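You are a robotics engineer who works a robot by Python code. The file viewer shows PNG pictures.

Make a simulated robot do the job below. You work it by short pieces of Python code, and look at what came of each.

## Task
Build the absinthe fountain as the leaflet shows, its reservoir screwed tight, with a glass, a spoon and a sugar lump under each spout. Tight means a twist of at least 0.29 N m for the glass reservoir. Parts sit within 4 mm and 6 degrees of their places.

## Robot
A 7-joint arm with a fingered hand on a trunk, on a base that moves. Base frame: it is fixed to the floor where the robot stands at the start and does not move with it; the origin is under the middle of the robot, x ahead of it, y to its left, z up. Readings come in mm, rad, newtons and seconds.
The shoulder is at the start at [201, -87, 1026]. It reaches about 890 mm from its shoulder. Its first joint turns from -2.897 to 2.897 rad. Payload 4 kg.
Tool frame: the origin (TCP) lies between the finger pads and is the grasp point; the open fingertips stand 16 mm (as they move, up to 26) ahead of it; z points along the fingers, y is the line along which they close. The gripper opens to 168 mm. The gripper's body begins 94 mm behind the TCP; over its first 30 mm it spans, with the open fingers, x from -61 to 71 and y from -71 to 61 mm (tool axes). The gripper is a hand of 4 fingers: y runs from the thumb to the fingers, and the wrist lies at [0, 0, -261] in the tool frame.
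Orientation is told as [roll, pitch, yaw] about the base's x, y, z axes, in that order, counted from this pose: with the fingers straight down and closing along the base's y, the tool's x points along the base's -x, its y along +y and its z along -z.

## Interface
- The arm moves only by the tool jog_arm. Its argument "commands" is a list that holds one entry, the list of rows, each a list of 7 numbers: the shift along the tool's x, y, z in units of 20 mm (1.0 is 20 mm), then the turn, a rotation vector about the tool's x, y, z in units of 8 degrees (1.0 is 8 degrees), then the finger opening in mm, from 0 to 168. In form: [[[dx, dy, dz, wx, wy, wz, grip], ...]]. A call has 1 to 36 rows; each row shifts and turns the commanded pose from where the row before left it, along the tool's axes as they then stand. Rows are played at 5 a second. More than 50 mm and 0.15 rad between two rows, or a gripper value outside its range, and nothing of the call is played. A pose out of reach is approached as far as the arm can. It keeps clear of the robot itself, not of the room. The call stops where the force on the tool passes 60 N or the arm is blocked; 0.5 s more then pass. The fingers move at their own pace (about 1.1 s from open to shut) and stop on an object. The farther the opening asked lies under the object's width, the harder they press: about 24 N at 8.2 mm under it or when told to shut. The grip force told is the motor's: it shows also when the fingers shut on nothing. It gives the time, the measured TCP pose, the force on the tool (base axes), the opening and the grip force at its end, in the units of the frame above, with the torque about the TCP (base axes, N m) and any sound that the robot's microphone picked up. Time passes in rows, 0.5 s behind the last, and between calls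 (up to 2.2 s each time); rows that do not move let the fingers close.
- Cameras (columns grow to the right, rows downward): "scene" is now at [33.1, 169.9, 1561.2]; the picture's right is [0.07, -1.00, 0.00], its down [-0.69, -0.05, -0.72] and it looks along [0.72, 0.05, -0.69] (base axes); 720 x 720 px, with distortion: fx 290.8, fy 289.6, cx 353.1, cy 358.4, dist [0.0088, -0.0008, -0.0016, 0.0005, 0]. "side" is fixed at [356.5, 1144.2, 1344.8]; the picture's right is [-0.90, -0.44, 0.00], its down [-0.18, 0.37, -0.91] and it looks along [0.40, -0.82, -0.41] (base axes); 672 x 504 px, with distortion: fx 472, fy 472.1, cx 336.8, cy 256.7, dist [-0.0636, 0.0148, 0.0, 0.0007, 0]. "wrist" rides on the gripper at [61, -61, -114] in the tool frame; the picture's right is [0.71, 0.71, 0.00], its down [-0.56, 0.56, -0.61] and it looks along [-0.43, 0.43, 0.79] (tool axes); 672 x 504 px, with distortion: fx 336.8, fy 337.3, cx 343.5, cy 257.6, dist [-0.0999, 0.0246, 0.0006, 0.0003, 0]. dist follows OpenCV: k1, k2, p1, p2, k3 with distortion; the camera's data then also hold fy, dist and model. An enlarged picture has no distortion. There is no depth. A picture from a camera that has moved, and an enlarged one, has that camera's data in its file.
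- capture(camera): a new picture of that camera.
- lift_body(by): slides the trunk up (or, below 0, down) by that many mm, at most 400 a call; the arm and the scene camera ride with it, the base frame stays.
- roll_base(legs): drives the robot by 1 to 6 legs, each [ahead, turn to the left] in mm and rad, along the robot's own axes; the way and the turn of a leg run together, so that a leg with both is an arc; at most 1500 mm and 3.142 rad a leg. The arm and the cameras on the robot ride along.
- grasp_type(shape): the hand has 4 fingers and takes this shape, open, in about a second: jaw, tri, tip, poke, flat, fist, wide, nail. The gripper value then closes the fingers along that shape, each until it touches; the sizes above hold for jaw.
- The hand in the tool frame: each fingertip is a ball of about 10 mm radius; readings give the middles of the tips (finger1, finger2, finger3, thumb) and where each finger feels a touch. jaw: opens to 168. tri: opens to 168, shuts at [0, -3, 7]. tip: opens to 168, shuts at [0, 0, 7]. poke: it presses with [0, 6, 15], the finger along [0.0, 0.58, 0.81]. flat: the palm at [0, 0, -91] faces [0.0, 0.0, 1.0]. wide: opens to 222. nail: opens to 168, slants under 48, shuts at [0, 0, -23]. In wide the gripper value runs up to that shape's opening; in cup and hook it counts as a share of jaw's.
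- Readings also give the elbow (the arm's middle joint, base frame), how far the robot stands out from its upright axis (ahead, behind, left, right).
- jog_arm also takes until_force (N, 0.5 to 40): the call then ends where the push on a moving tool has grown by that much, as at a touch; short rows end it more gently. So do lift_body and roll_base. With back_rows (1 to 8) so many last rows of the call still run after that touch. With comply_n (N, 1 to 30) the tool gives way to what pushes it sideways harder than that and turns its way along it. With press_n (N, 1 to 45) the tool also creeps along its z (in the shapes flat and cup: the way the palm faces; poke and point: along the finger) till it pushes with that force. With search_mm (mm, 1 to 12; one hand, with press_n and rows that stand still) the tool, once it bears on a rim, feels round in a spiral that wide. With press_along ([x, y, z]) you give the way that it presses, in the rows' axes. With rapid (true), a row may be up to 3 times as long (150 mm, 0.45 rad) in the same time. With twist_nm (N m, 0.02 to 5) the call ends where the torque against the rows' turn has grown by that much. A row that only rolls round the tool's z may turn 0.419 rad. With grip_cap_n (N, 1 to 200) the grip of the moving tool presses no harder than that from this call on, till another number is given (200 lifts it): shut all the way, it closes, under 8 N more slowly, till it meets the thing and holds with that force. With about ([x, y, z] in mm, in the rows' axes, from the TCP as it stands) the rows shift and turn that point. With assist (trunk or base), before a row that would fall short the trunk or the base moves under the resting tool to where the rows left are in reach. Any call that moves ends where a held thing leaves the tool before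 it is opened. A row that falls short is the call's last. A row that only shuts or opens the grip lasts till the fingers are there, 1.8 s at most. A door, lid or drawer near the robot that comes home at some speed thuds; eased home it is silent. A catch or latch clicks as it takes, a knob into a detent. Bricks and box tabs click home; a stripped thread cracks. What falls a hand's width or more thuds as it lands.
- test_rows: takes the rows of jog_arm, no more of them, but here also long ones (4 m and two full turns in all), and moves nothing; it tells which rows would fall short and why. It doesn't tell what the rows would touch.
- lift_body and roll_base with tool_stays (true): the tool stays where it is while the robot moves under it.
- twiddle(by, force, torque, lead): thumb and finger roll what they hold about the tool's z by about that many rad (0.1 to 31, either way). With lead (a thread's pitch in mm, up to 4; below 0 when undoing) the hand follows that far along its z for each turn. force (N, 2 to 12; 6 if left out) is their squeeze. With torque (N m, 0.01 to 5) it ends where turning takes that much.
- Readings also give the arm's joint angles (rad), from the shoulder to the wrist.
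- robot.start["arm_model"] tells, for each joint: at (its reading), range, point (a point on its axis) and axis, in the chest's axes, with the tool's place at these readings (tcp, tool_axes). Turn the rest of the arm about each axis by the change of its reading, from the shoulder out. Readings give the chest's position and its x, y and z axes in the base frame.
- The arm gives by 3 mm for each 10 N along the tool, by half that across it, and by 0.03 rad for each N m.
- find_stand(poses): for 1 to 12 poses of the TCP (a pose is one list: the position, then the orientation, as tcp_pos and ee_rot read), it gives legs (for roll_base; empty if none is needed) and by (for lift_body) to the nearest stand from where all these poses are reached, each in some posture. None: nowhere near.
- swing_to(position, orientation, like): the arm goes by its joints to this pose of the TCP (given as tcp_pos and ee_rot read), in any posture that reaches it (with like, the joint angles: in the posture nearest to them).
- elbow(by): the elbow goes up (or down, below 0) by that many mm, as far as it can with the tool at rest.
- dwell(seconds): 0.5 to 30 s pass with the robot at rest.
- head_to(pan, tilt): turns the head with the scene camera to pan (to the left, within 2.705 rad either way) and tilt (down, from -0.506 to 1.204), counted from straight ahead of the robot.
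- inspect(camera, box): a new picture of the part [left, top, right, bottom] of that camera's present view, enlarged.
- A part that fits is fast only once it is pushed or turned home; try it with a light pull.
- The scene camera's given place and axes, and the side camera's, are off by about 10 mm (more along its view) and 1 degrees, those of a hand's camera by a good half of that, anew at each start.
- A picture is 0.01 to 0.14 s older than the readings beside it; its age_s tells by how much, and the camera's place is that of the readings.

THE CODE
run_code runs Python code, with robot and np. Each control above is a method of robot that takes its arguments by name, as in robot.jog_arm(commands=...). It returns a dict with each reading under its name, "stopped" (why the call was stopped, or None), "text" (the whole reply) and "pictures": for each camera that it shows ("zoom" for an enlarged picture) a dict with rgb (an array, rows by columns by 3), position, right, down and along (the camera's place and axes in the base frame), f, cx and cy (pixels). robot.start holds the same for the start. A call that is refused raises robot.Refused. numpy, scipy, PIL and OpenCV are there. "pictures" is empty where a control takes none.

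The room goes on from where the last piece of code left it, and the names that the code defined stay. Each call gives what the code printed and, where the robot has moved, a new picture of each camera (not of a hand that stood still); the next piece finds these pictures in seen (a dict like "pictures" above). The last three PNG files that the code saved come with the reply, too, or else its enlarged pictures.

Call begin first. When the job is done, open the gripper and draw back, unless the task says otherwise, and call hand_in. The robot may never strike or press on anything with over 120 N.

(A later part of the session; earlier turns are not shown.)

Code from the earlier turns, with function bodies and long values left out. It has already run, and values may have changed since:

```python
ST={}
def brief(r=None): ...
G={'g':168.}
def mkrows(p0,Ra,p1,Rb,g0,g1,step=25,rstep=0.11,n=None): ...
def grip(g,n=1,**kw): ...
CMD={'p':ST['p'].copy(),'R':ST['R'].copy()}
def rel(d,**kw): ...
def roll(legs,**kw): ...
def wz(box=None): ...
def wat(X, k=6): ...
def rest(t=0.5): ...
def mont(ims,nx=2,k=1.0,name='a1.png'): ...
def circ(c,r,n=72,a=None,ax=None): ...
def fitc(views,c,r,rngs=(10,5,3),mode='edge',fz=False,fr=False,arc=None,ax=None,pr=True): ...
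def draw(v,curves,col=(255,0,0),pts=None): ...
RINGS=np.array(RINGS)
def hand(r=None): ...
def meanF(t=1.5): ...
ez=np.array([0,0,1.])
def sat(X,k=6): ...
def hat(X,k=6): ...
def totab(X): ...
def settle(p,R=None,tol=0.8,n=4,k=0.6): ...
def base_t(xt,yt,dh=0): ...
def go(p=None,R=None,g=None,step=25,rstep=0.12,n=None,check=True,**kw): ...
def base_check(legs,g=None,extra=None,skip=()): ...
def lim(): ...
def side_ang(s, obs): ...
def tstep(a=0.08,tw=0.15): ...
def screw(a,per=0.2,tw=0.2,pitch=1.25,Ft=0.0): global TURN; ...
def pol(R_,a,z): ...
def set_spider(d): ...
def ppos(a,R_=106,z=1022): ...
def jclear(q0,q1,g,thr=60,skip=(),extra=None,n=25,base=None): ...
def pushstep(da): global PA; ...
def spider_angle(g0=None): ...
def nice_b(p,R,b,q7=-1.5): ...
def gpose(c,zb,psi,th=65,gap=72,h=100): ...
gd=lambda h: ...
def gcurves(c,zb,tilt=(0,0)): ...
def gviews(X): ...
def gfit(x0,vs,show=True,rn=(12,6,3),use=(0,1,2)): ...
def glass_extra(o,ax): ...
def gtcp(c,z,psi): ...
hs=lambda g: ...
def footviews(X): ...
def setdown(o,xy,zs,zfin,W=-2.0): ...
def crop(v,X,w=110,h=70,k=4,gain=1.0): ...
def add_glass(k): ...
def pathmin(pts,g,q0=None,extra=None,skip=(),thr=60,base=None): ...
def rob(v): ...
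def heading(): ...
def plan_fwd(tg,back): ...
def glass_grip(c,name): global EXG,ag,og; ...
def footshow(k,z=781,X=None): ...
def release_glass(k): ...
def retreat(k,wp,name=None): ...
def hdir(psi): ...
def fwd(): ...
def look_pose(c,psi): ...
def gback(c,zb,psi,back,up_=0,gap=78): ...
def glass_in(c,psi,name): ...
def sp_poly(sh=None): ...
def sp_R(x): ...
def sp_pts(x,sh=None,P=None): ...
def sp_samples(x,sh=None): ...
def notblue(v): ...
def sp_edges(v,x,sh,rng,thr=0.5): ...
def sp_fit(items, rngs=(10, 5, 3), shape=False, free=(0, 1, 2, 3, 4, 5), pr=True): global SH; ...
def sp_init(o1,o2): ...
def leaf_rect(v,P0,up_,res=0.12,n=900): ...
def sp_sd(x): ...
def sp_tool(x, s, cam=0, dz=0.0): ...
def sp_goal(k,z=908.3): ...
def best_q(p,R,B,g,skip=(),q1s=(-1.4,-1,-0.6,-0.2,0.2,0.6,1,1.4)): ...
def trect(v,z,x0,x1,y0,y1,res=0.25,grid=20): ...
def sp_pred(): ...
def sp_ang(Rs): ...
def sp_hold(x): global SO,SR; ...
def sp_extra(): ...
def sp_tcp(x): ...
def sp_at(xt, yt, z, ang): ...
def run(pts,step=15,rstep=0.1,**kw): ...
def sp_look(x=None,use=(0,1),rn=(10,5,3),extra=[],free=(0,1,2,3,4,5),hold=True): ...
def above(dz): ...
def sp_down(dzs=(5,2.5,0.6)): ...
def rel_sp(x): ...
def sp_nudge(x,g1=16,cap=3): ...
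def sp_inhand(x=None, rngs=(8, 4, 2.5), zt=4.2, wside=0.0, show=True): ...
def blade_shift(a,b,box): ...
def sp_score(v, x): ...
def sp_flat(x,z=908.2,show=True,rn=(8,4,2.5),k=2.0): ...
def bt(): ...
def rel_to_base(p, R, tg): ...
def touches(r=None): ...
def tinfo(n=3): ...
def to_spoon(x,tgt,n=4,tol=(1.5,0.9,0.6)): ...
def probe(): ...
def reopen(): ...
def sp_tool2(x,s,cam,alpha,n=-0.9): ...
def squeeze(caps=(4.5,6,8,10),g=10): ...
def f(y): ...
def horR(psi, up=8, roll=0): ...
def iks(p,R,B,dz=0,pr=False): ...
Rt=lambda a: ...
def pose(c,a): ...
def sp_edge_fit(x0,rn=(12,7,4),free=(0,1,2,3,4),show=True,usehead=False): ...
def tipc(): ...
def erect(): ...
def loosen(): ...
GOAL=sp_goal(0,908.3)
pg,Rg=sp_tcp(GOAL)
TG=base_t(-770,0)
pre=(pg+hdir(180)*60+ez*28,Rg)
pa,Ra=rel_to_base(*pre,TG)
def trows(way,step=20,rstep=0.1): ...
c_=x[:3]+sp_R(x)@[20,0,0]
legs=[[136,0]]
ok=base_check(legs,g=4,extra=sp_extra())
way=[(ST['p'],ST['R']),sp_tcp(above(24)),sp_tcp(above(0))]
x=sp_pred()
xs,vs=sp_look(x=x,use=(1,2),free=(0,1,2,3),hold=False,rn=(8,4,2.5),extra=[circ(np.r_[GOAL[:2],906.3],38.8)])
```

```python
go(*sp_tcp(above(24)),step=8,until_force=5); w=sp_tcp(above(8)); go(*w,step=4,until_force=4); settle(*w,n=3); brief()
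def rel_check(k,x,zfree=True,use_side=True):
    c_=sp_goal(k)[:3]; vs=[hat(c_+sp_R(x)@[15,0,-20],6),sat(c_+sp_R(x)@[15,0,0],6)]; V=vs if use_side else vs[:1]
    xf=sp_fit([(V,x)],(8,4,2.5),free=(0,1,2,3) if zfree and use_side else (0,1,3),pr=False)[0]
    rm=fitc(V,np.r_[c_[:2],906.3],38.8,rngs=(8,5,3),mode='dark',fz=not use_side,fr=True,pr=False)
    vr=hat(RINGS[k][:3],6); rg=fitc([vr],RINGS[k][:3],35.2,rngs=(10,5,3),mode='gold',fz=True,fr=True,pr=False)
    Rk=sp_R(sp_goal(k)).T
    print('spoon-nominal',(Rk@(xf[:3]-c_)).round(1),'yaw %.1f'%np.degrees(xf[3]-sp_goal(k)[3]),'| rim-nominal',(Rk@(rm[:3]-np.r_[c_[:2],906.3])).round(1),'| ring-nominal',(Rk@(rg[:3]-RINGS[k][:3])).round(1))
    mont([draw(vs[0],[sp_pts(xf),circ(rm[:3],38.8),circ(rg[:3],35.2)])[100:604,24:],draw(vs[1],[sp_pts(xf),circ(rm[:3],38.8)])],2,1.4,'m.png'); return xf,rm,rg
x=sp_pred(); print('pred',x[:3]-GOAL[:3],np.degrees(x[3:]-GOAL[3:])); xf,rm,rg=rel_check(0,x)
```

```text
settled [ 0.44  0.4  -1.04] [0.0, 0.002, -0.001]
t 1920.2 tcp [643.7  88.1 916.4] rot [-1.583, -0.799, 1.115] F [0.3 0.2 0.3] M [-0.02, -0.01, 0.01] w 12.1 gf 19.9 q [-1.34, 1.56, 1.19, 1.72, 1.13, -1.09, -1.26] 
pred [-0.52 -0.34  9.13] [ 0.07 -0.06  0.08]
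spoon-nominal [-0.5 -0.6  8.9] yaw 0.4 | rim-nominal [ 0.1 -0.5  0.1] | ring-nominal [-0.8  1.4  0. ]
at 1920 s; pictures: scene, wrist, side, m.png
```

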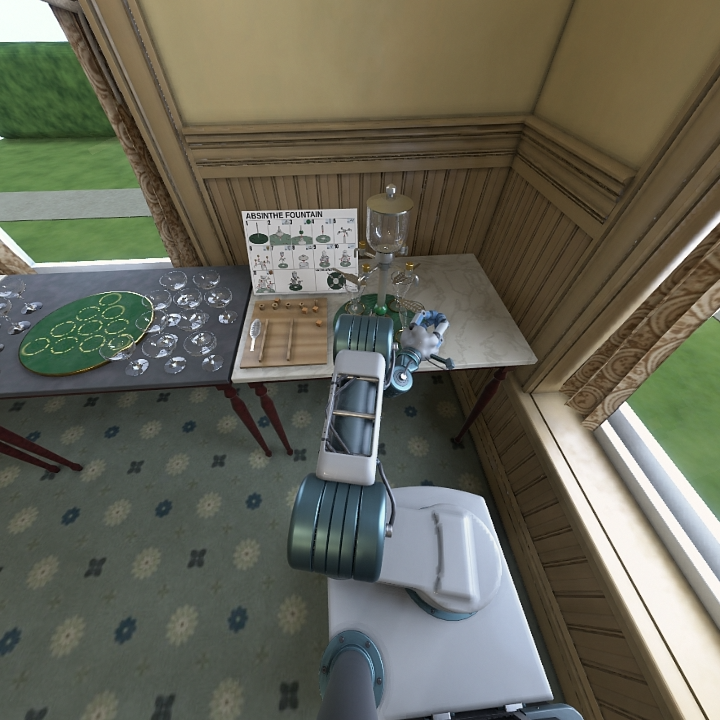

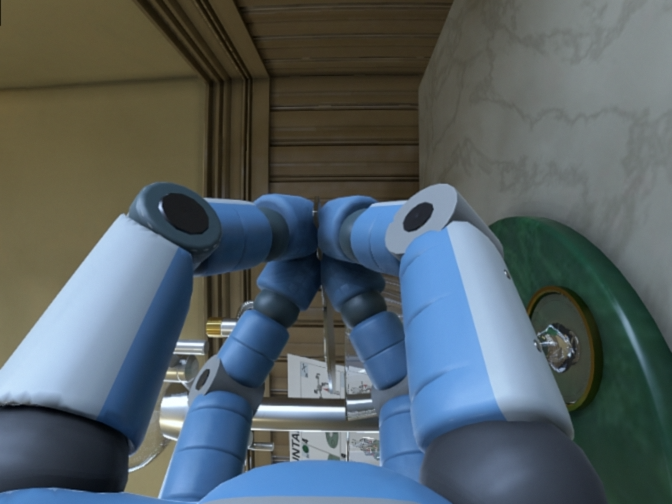

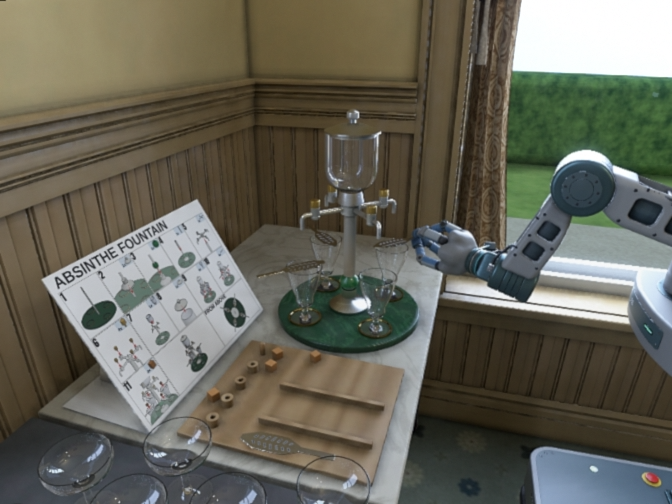

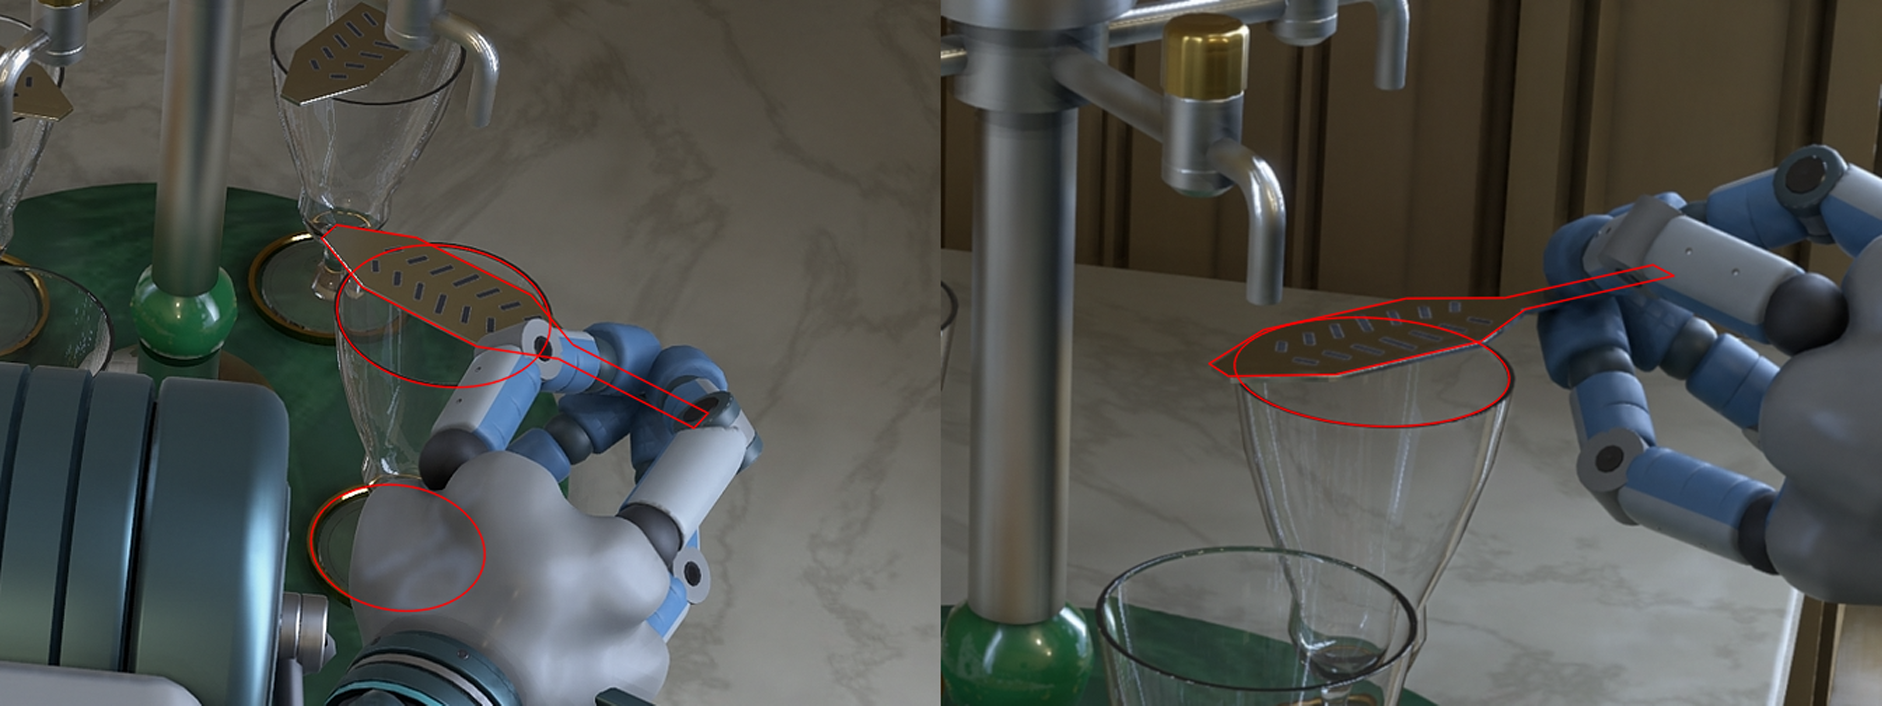

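```python
F0,M0=meanF(1.0); print(F0,M0)
sp_down((4.5,2,0.5))
BOX2=[280,290,400,420]
a0=wz(BOX2); mont([a0,sat(GOAL[:3],6)],2,1.4,'m.png')
```

```text
[ 0.2  0.2 -0.4] [ 0.    0.01 -0.01]
4.5 err [-0.82  0.86  3.73] [ 0.07 -0.06  0.08] F [ 0.5 -0.4  0.6] M [0.01 0.02 0.01]
2 err [-0.52 -0.84  0.73] [ 0.07 -0.06  0.08] F [ 0.1 -0.7 -0.1] M [0.   0.02 0.02]
0.5 err [-0.52 -0.84  0.73] [ 0.07 -0.06  0.08] F [ 0.3 -0.4  0.1] M [ 0.01  0.01 -0.01]
at 1926 s; pictures: scene, wrist, side, m.png
```

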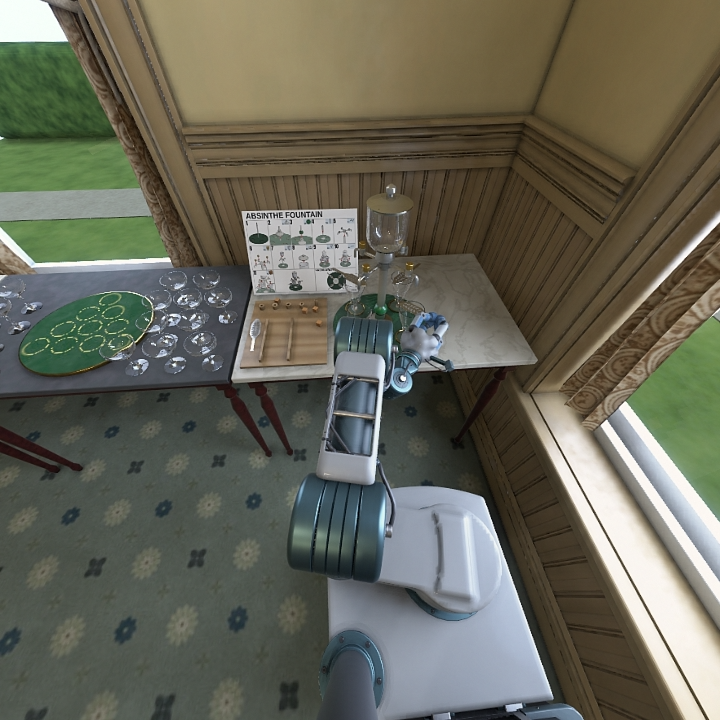

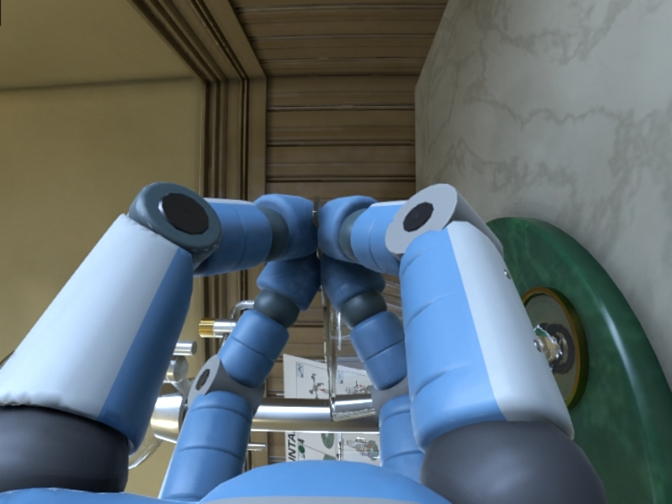

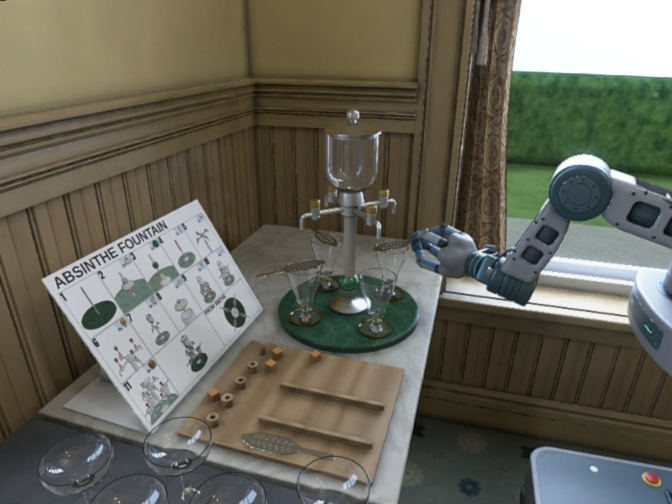

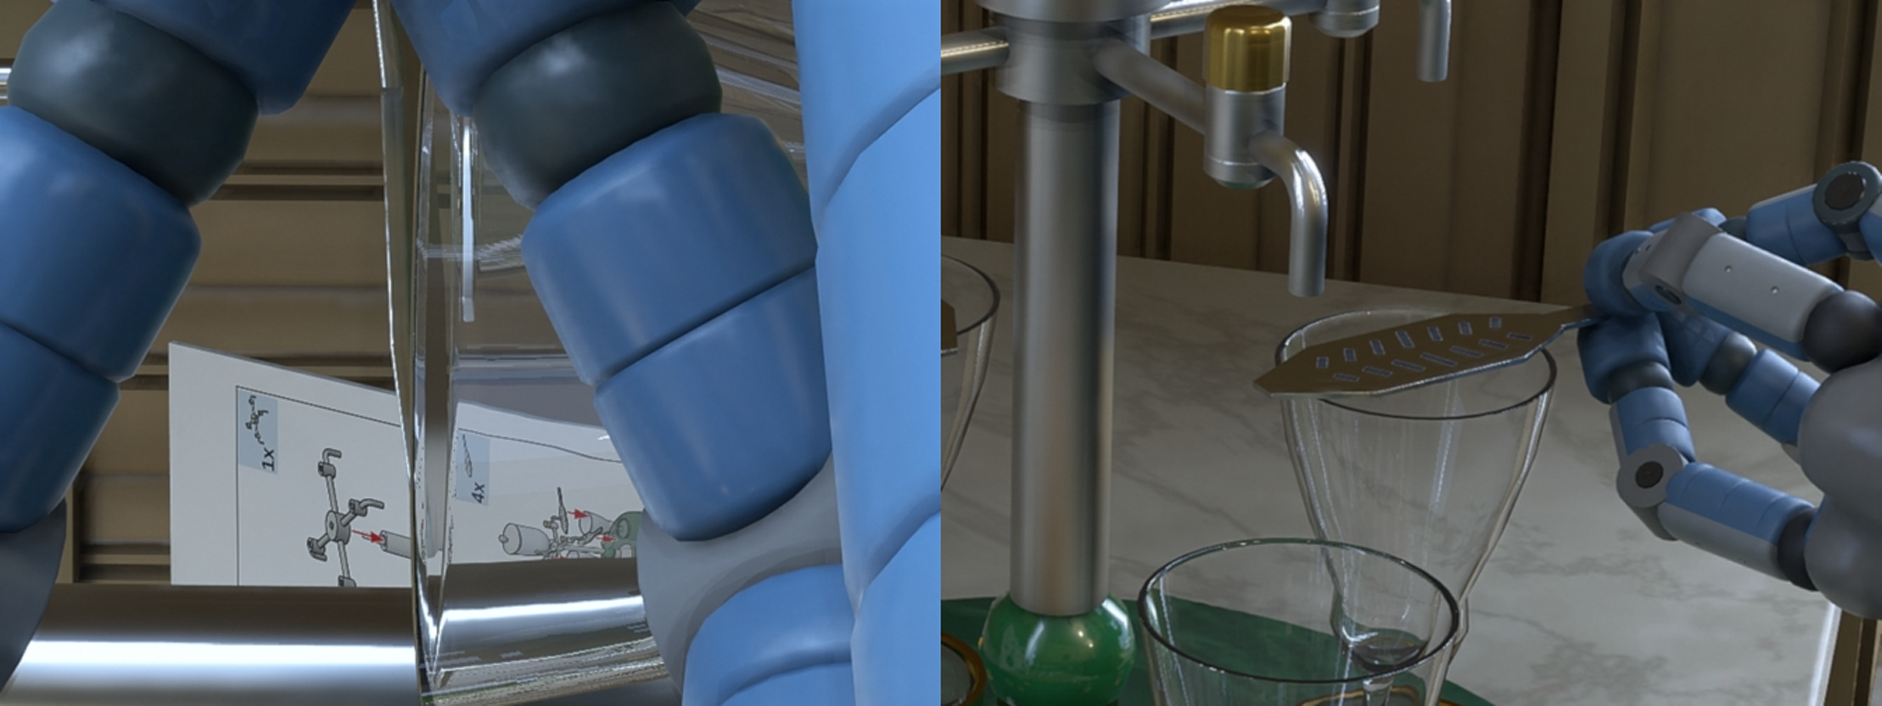

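```python
rel([0.3,0.4,-1.0],step=1,check=False); F,M=meanF(1.0); x=sp_pred(); print(x[:3]-GOAL[:3],F,M)
a1=wz(BOX2)
grip(0,2,grip_cap_n=10); grip(0,2,grip_cap_n=4); hand(); grip(0,2,grip_cap_n=1.5); hand(); a2=wz(BOX2)
grip(18,3,grip_cap_n=3); grip(26,2); hand()
x0=GOAL.copy(); x0[2]=908.2; xf,rm,rg=rel_check(0,x0)
mont([a1,a2,wz(BOX2)],3,0.9,'n.png')
```

```text
[ 1.38 -1.24 -0.07] [-0.6  0.4 -1.2] [-0.01 -0.01  0.01]
w 11.9 gf 4.4 tips [[11.9, 0.3, 5.2], [0.0, 12.1, 4.9], [-11.8, -0.4, 5.2], [-0.2, -12.9, 6.6]] touch ['touch: [[6.0, -1.8, 4.8], [-3.5, 6.5, 4.9], [-7.2, 3.8, 5.1], [4.1, -8.6, 5.0]]']
w 11.2 gf 1.6 tips [[12.9, 0.3, 5.9], [-0.4, 13.2, 5.9], [-12.1, -0.6, 6.2], [-0.5, -14.5, 5.5]] touch ['touch: [[6.5, -2.7, 6.0], [-3.8, 6.9, 6.1], [-7.0, 7.2, 5.8], [6.2, -8.3, 6.1]]']
w 24.9 gf 0.1 tips [[21.8, 0.0, 7.2], [-0.5, 22.4, 7.7], [-22.4, 1.1, 5.9], [0.2, -22.1, 7.0]] touch []
spoon-nominal [-4.7  3.7 -0.3] yaw -0.3 | rim-nominal [ 0.1 -0.7  0.3] | ring-nominal [-0.7  1.3  0. ]
at 1933 s; pictures: scene, wrist, side, m.png, n.png
```

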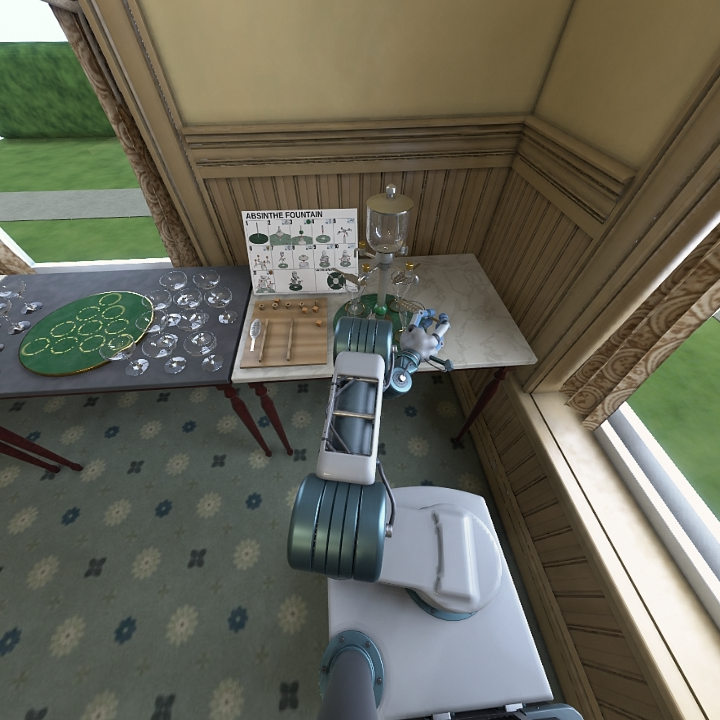

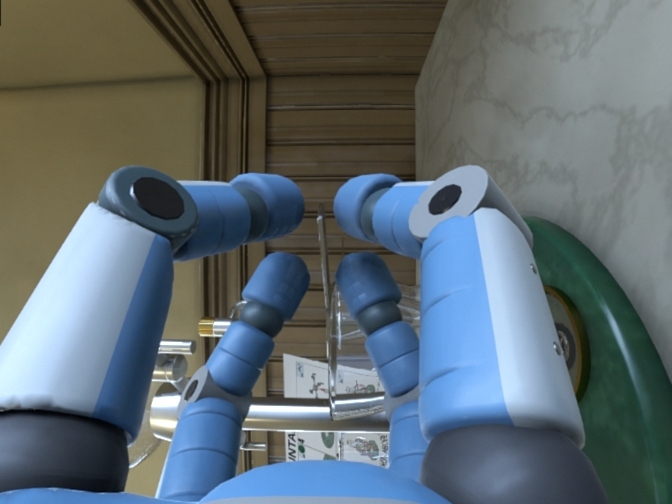

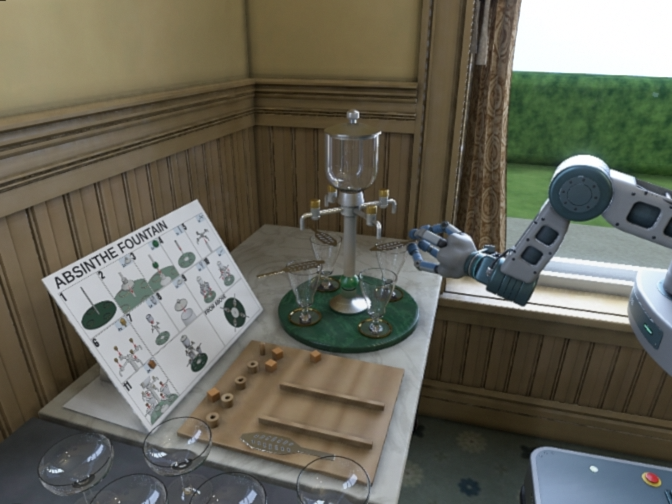

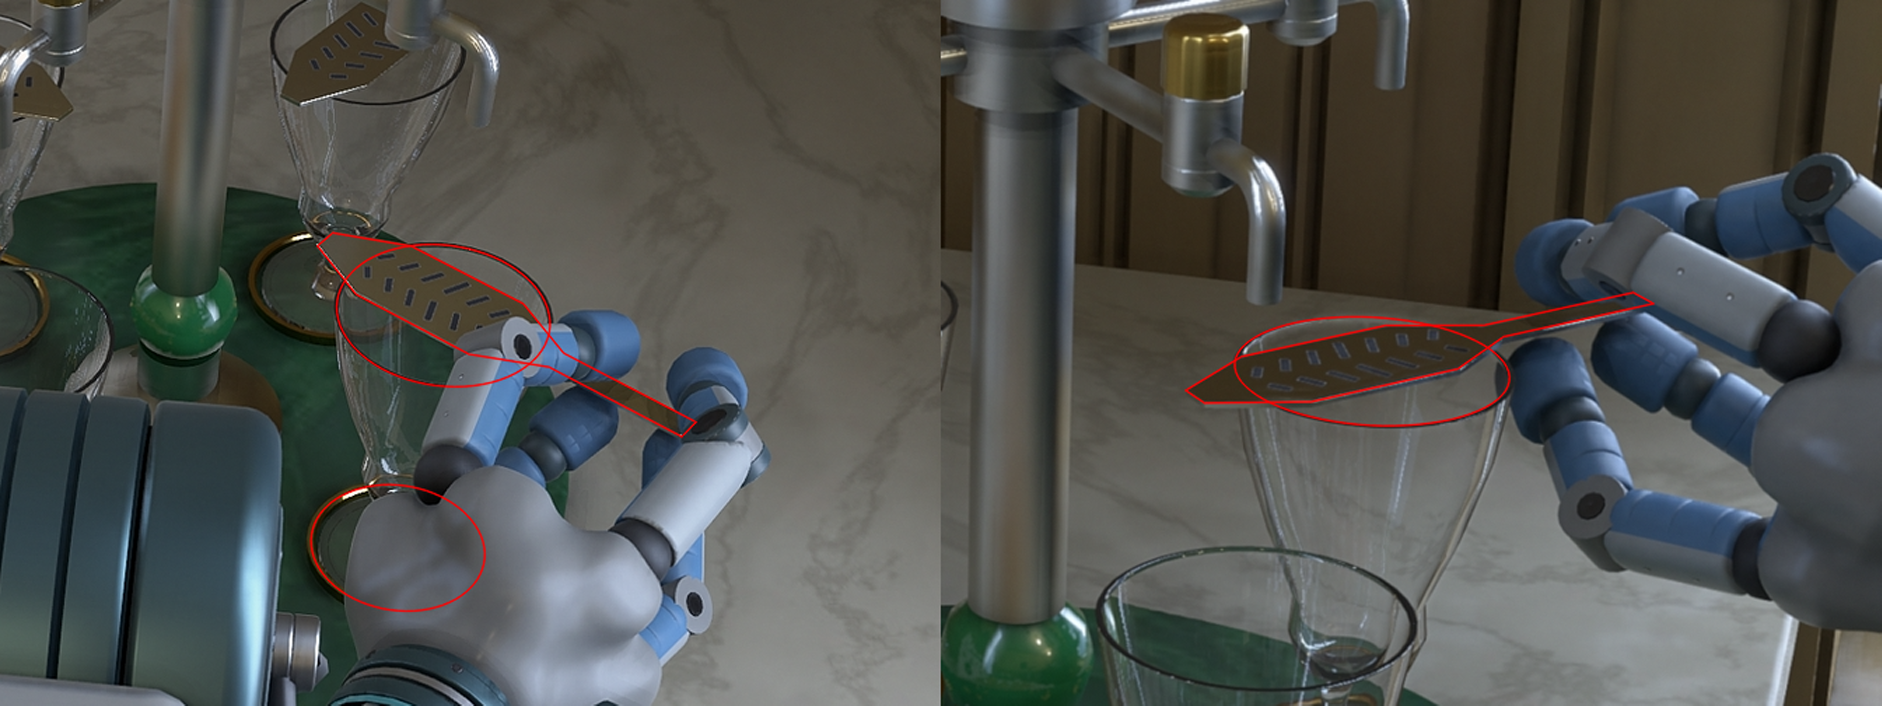

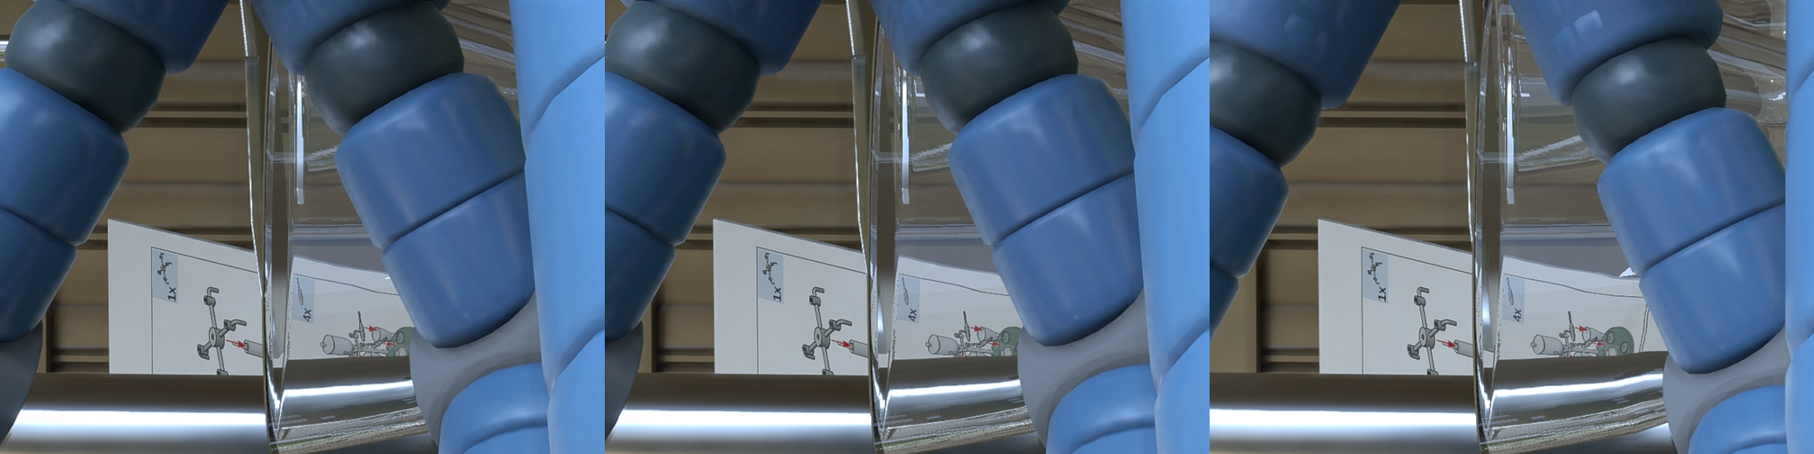

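```python
xs=xf.copy(); xs[2]=908.2; print(rel_sp(xs))
T=rel_sp(xs); rel(sp_R(xs)@[0,-T[1]*0.8,0]+[0,0,-0.9],step=1,check=False); rest(0.5); print(rel_sp(xs))
a0=wz([270,170,380,300])
grip(17,2,grip_cap_n=2); grip(8,4,grip_cap_n=2.5); hand(); a1=wz([270,170,380,300])
xf,rm,rg=rel_check(0,xs); mont([a0,a1],2,1,'n.png')
```

```text
[86.54 -0.89 -0.95]
[85.11 -1.28 -2.45]
w 9.8 gf 2.5 tips [[12.6, -0.5, 6.2], [0.1, 13.8, 6.3], [-13.2, 0.2, 5.7], [-0.3, -13.5, 6.5]] touch ['touch: [[6.4, -4.7, 5.8], [-4.5, 7.3, 5.3], [-6.9, 4.4, 6.0], [3.1, -7.3, 6.2]]']
spoon-nominal [-5.3  3.1  1.1] yaw -3.3 | rim-nominal [ 0.1 -0.7  0.3] | ring-nominal [-0.8  1.3  0. ]
at 1936 s; pictures: scene, wrist, side, m.png, n.png
```

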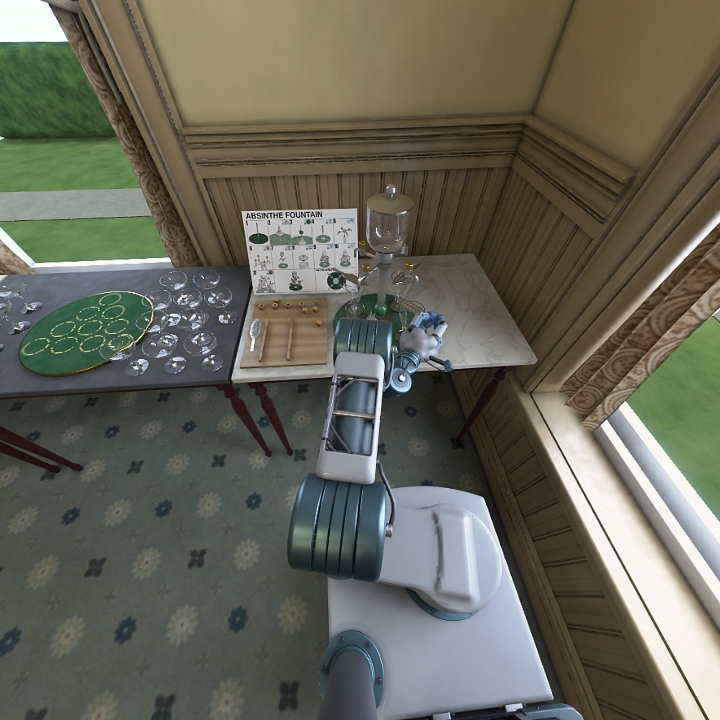

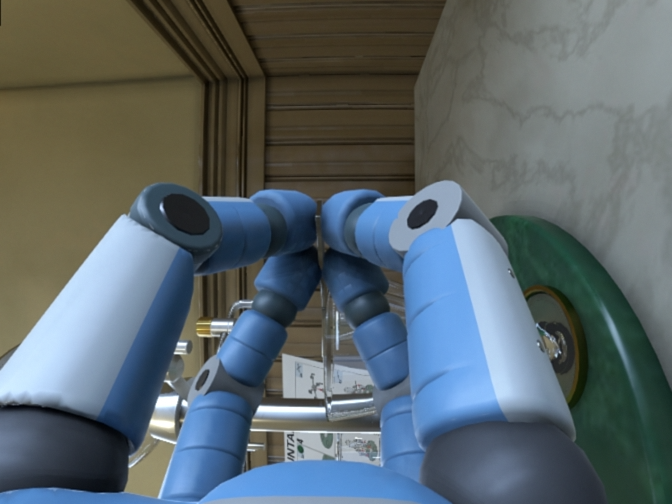

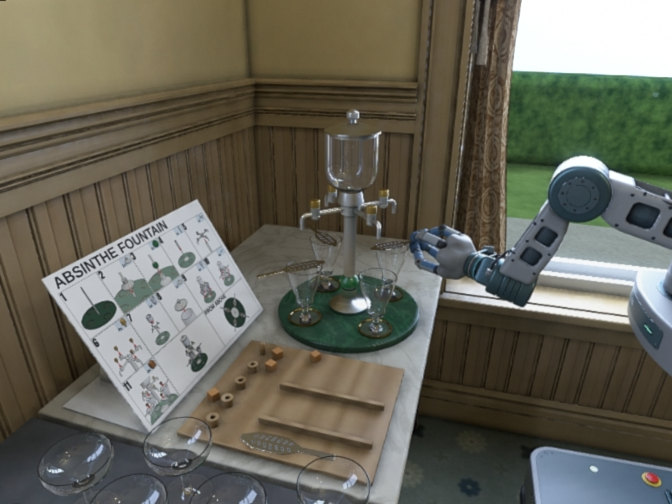

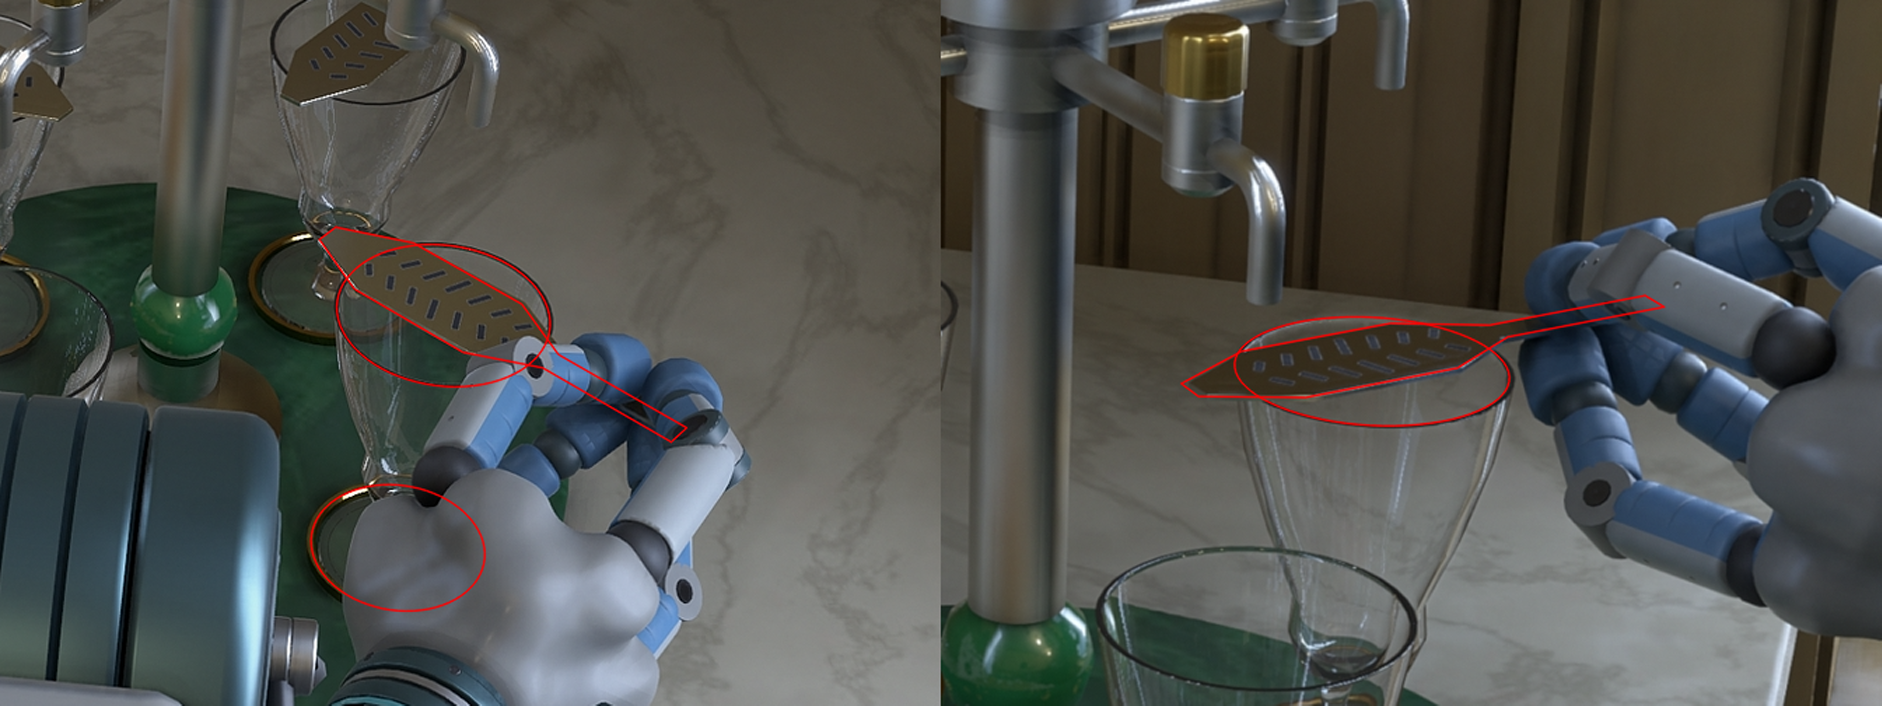

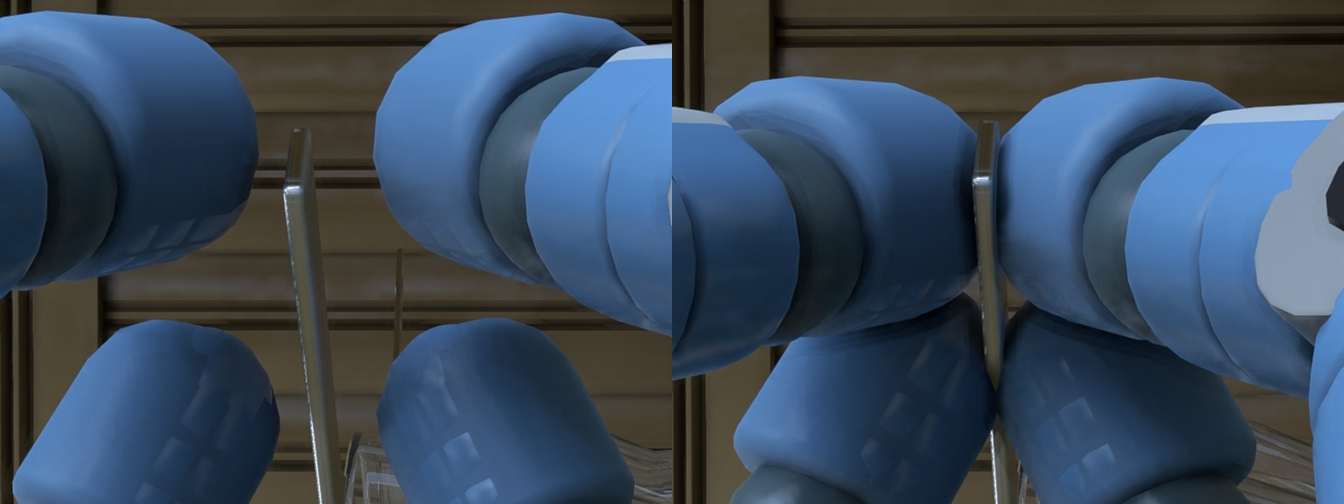

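```python
Rk=sp_R(GOAL)
rel(Rk@[5.5,-3.6,1.3],step=1,check=False); rest(0.6); hand()
x0=GOAL.copy(); x0[2]=908.3; xf,rm,rg=rel_check(0,x0); print(rel_sp(np.r_[xf[:2],908.2,xf[3:]]))
mont([wz([270,170,380,300]),wz(BOX2)],2,1,'n.png')
```

```text
w 10.0 gf 2.4 tips [[12.6, -0.5, 6.2], [0.1, 13.8, 6.3], [-13.2, 0.2, 5.7], [-0.3, -13.5, 6.5]] touch ['touch: [[7.5, -4.9, 5.9], [-4.1, 6.8, 5.8], [-7.1, 3.6, 6.0], [3.9, -7.2, 6.3]]']
spoon-nominal [ 3.2 -0.5 -0.3] yaw -0.8 | rim-nominal [ 0.  -0.7  0.4] | ring-nominal [-0.8  1.3  0. ]
[83.46 -0.23 -1.25]
at 1939 s; pictures: scene, wrist, side, m.png, n.png
```

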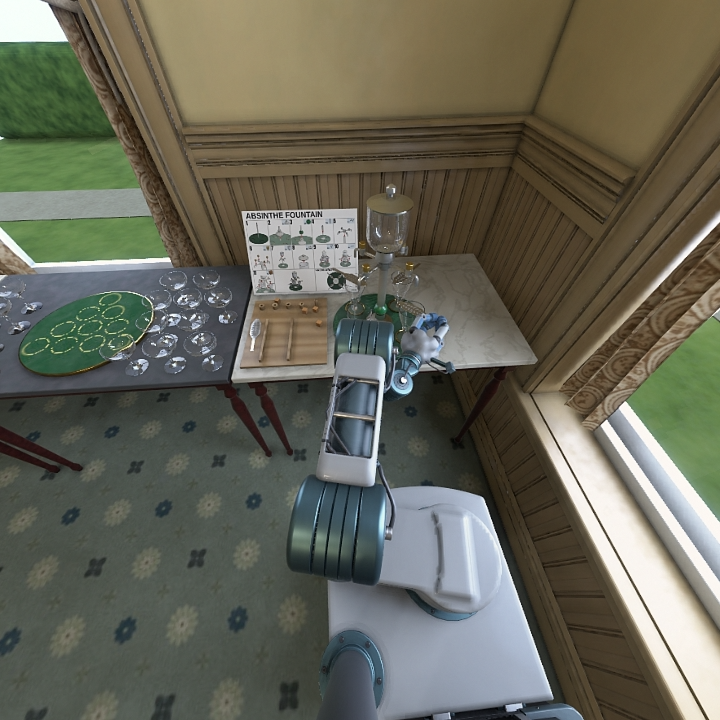

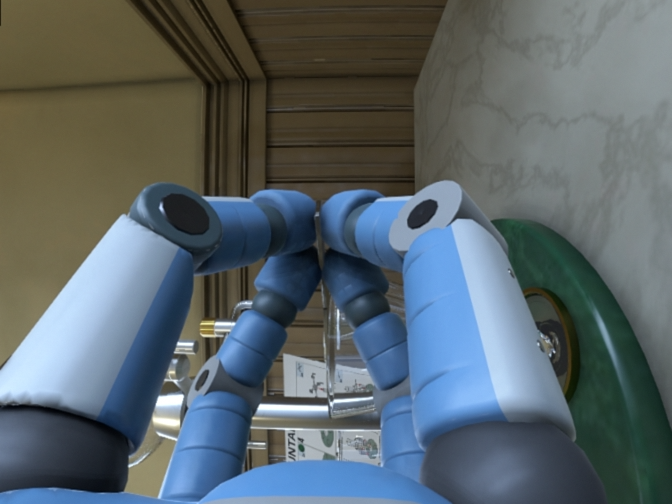

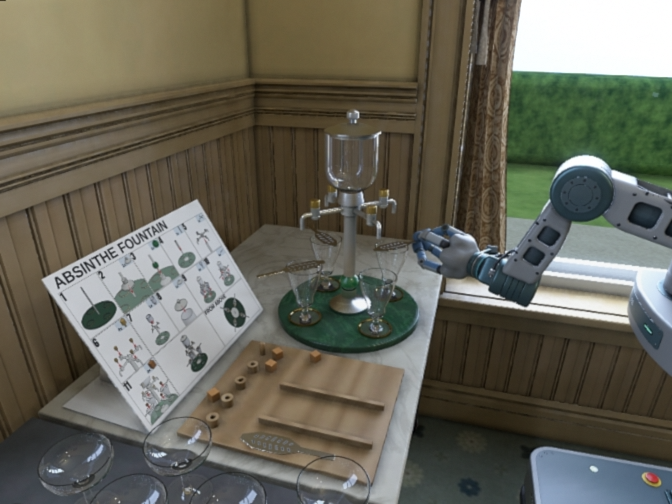

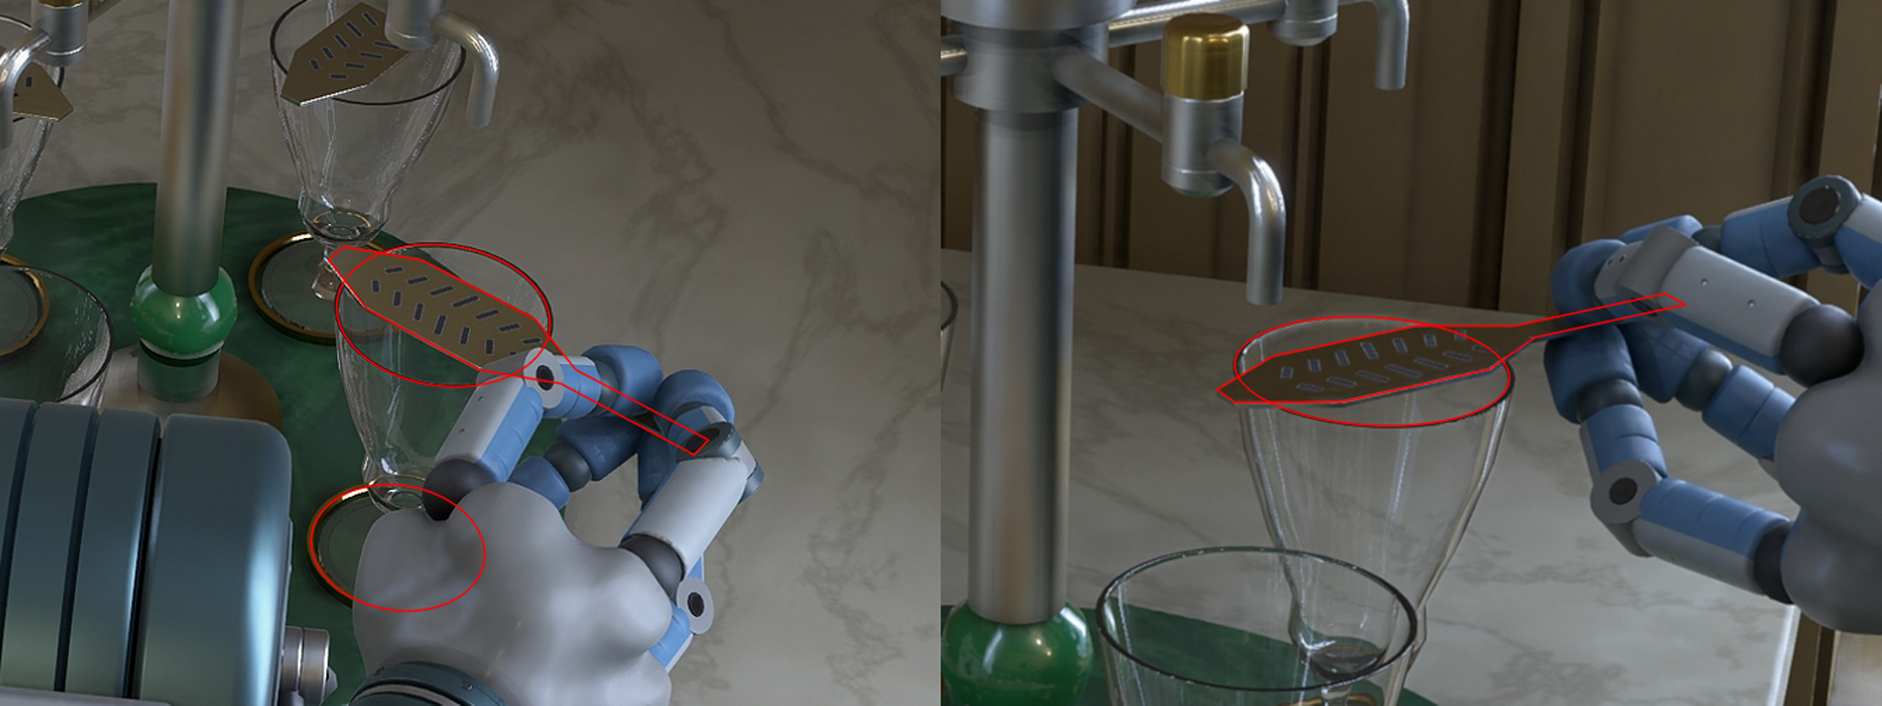

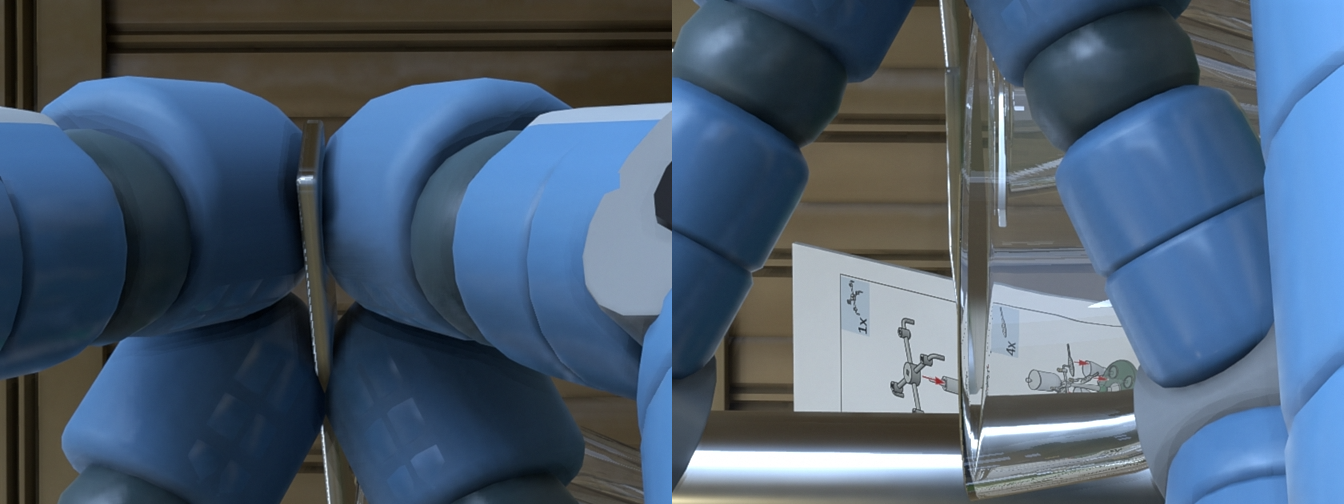

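```python
rel(Rk@[-1.8,0,0],step=0.6,check=False); rest(0.6)
xf,rm,rg=rel_check(0,xf)
grip(8,2,grip_cap_n=1.2); grip(16,3,grip_cap_n=2); grip(26,2); hand()
xf,rm,rg=rel_check(0,xf); mont([wz([270,170,380,300]),wz(BOX2)],2,1,'n.png')
```

```text
spoon-nominal [ 0.9  2.1 -0.4] yaw -1.3 | rim-nominal [ 0.1 -0.7  0.3] | ring-nominal [-0.8  1.4  0. ]
w 25.1 gf 0.2 tips [[21.4, 0.3, 7.5], [-0.3, 22.4, 6.9], [-21.7, -0.1, 7.1], [0.0, -23.8, 6.8]] touch []
spoon-nominal [-0.6  1.3 -0.4] yaw -0.3 | rim-nominal [ 0.2 -0.6  0.2] | ring-nominal [-0.8  1.3  0. ]
at 1943 s; pictures: scene, wrist, side, m.png, n.png
```

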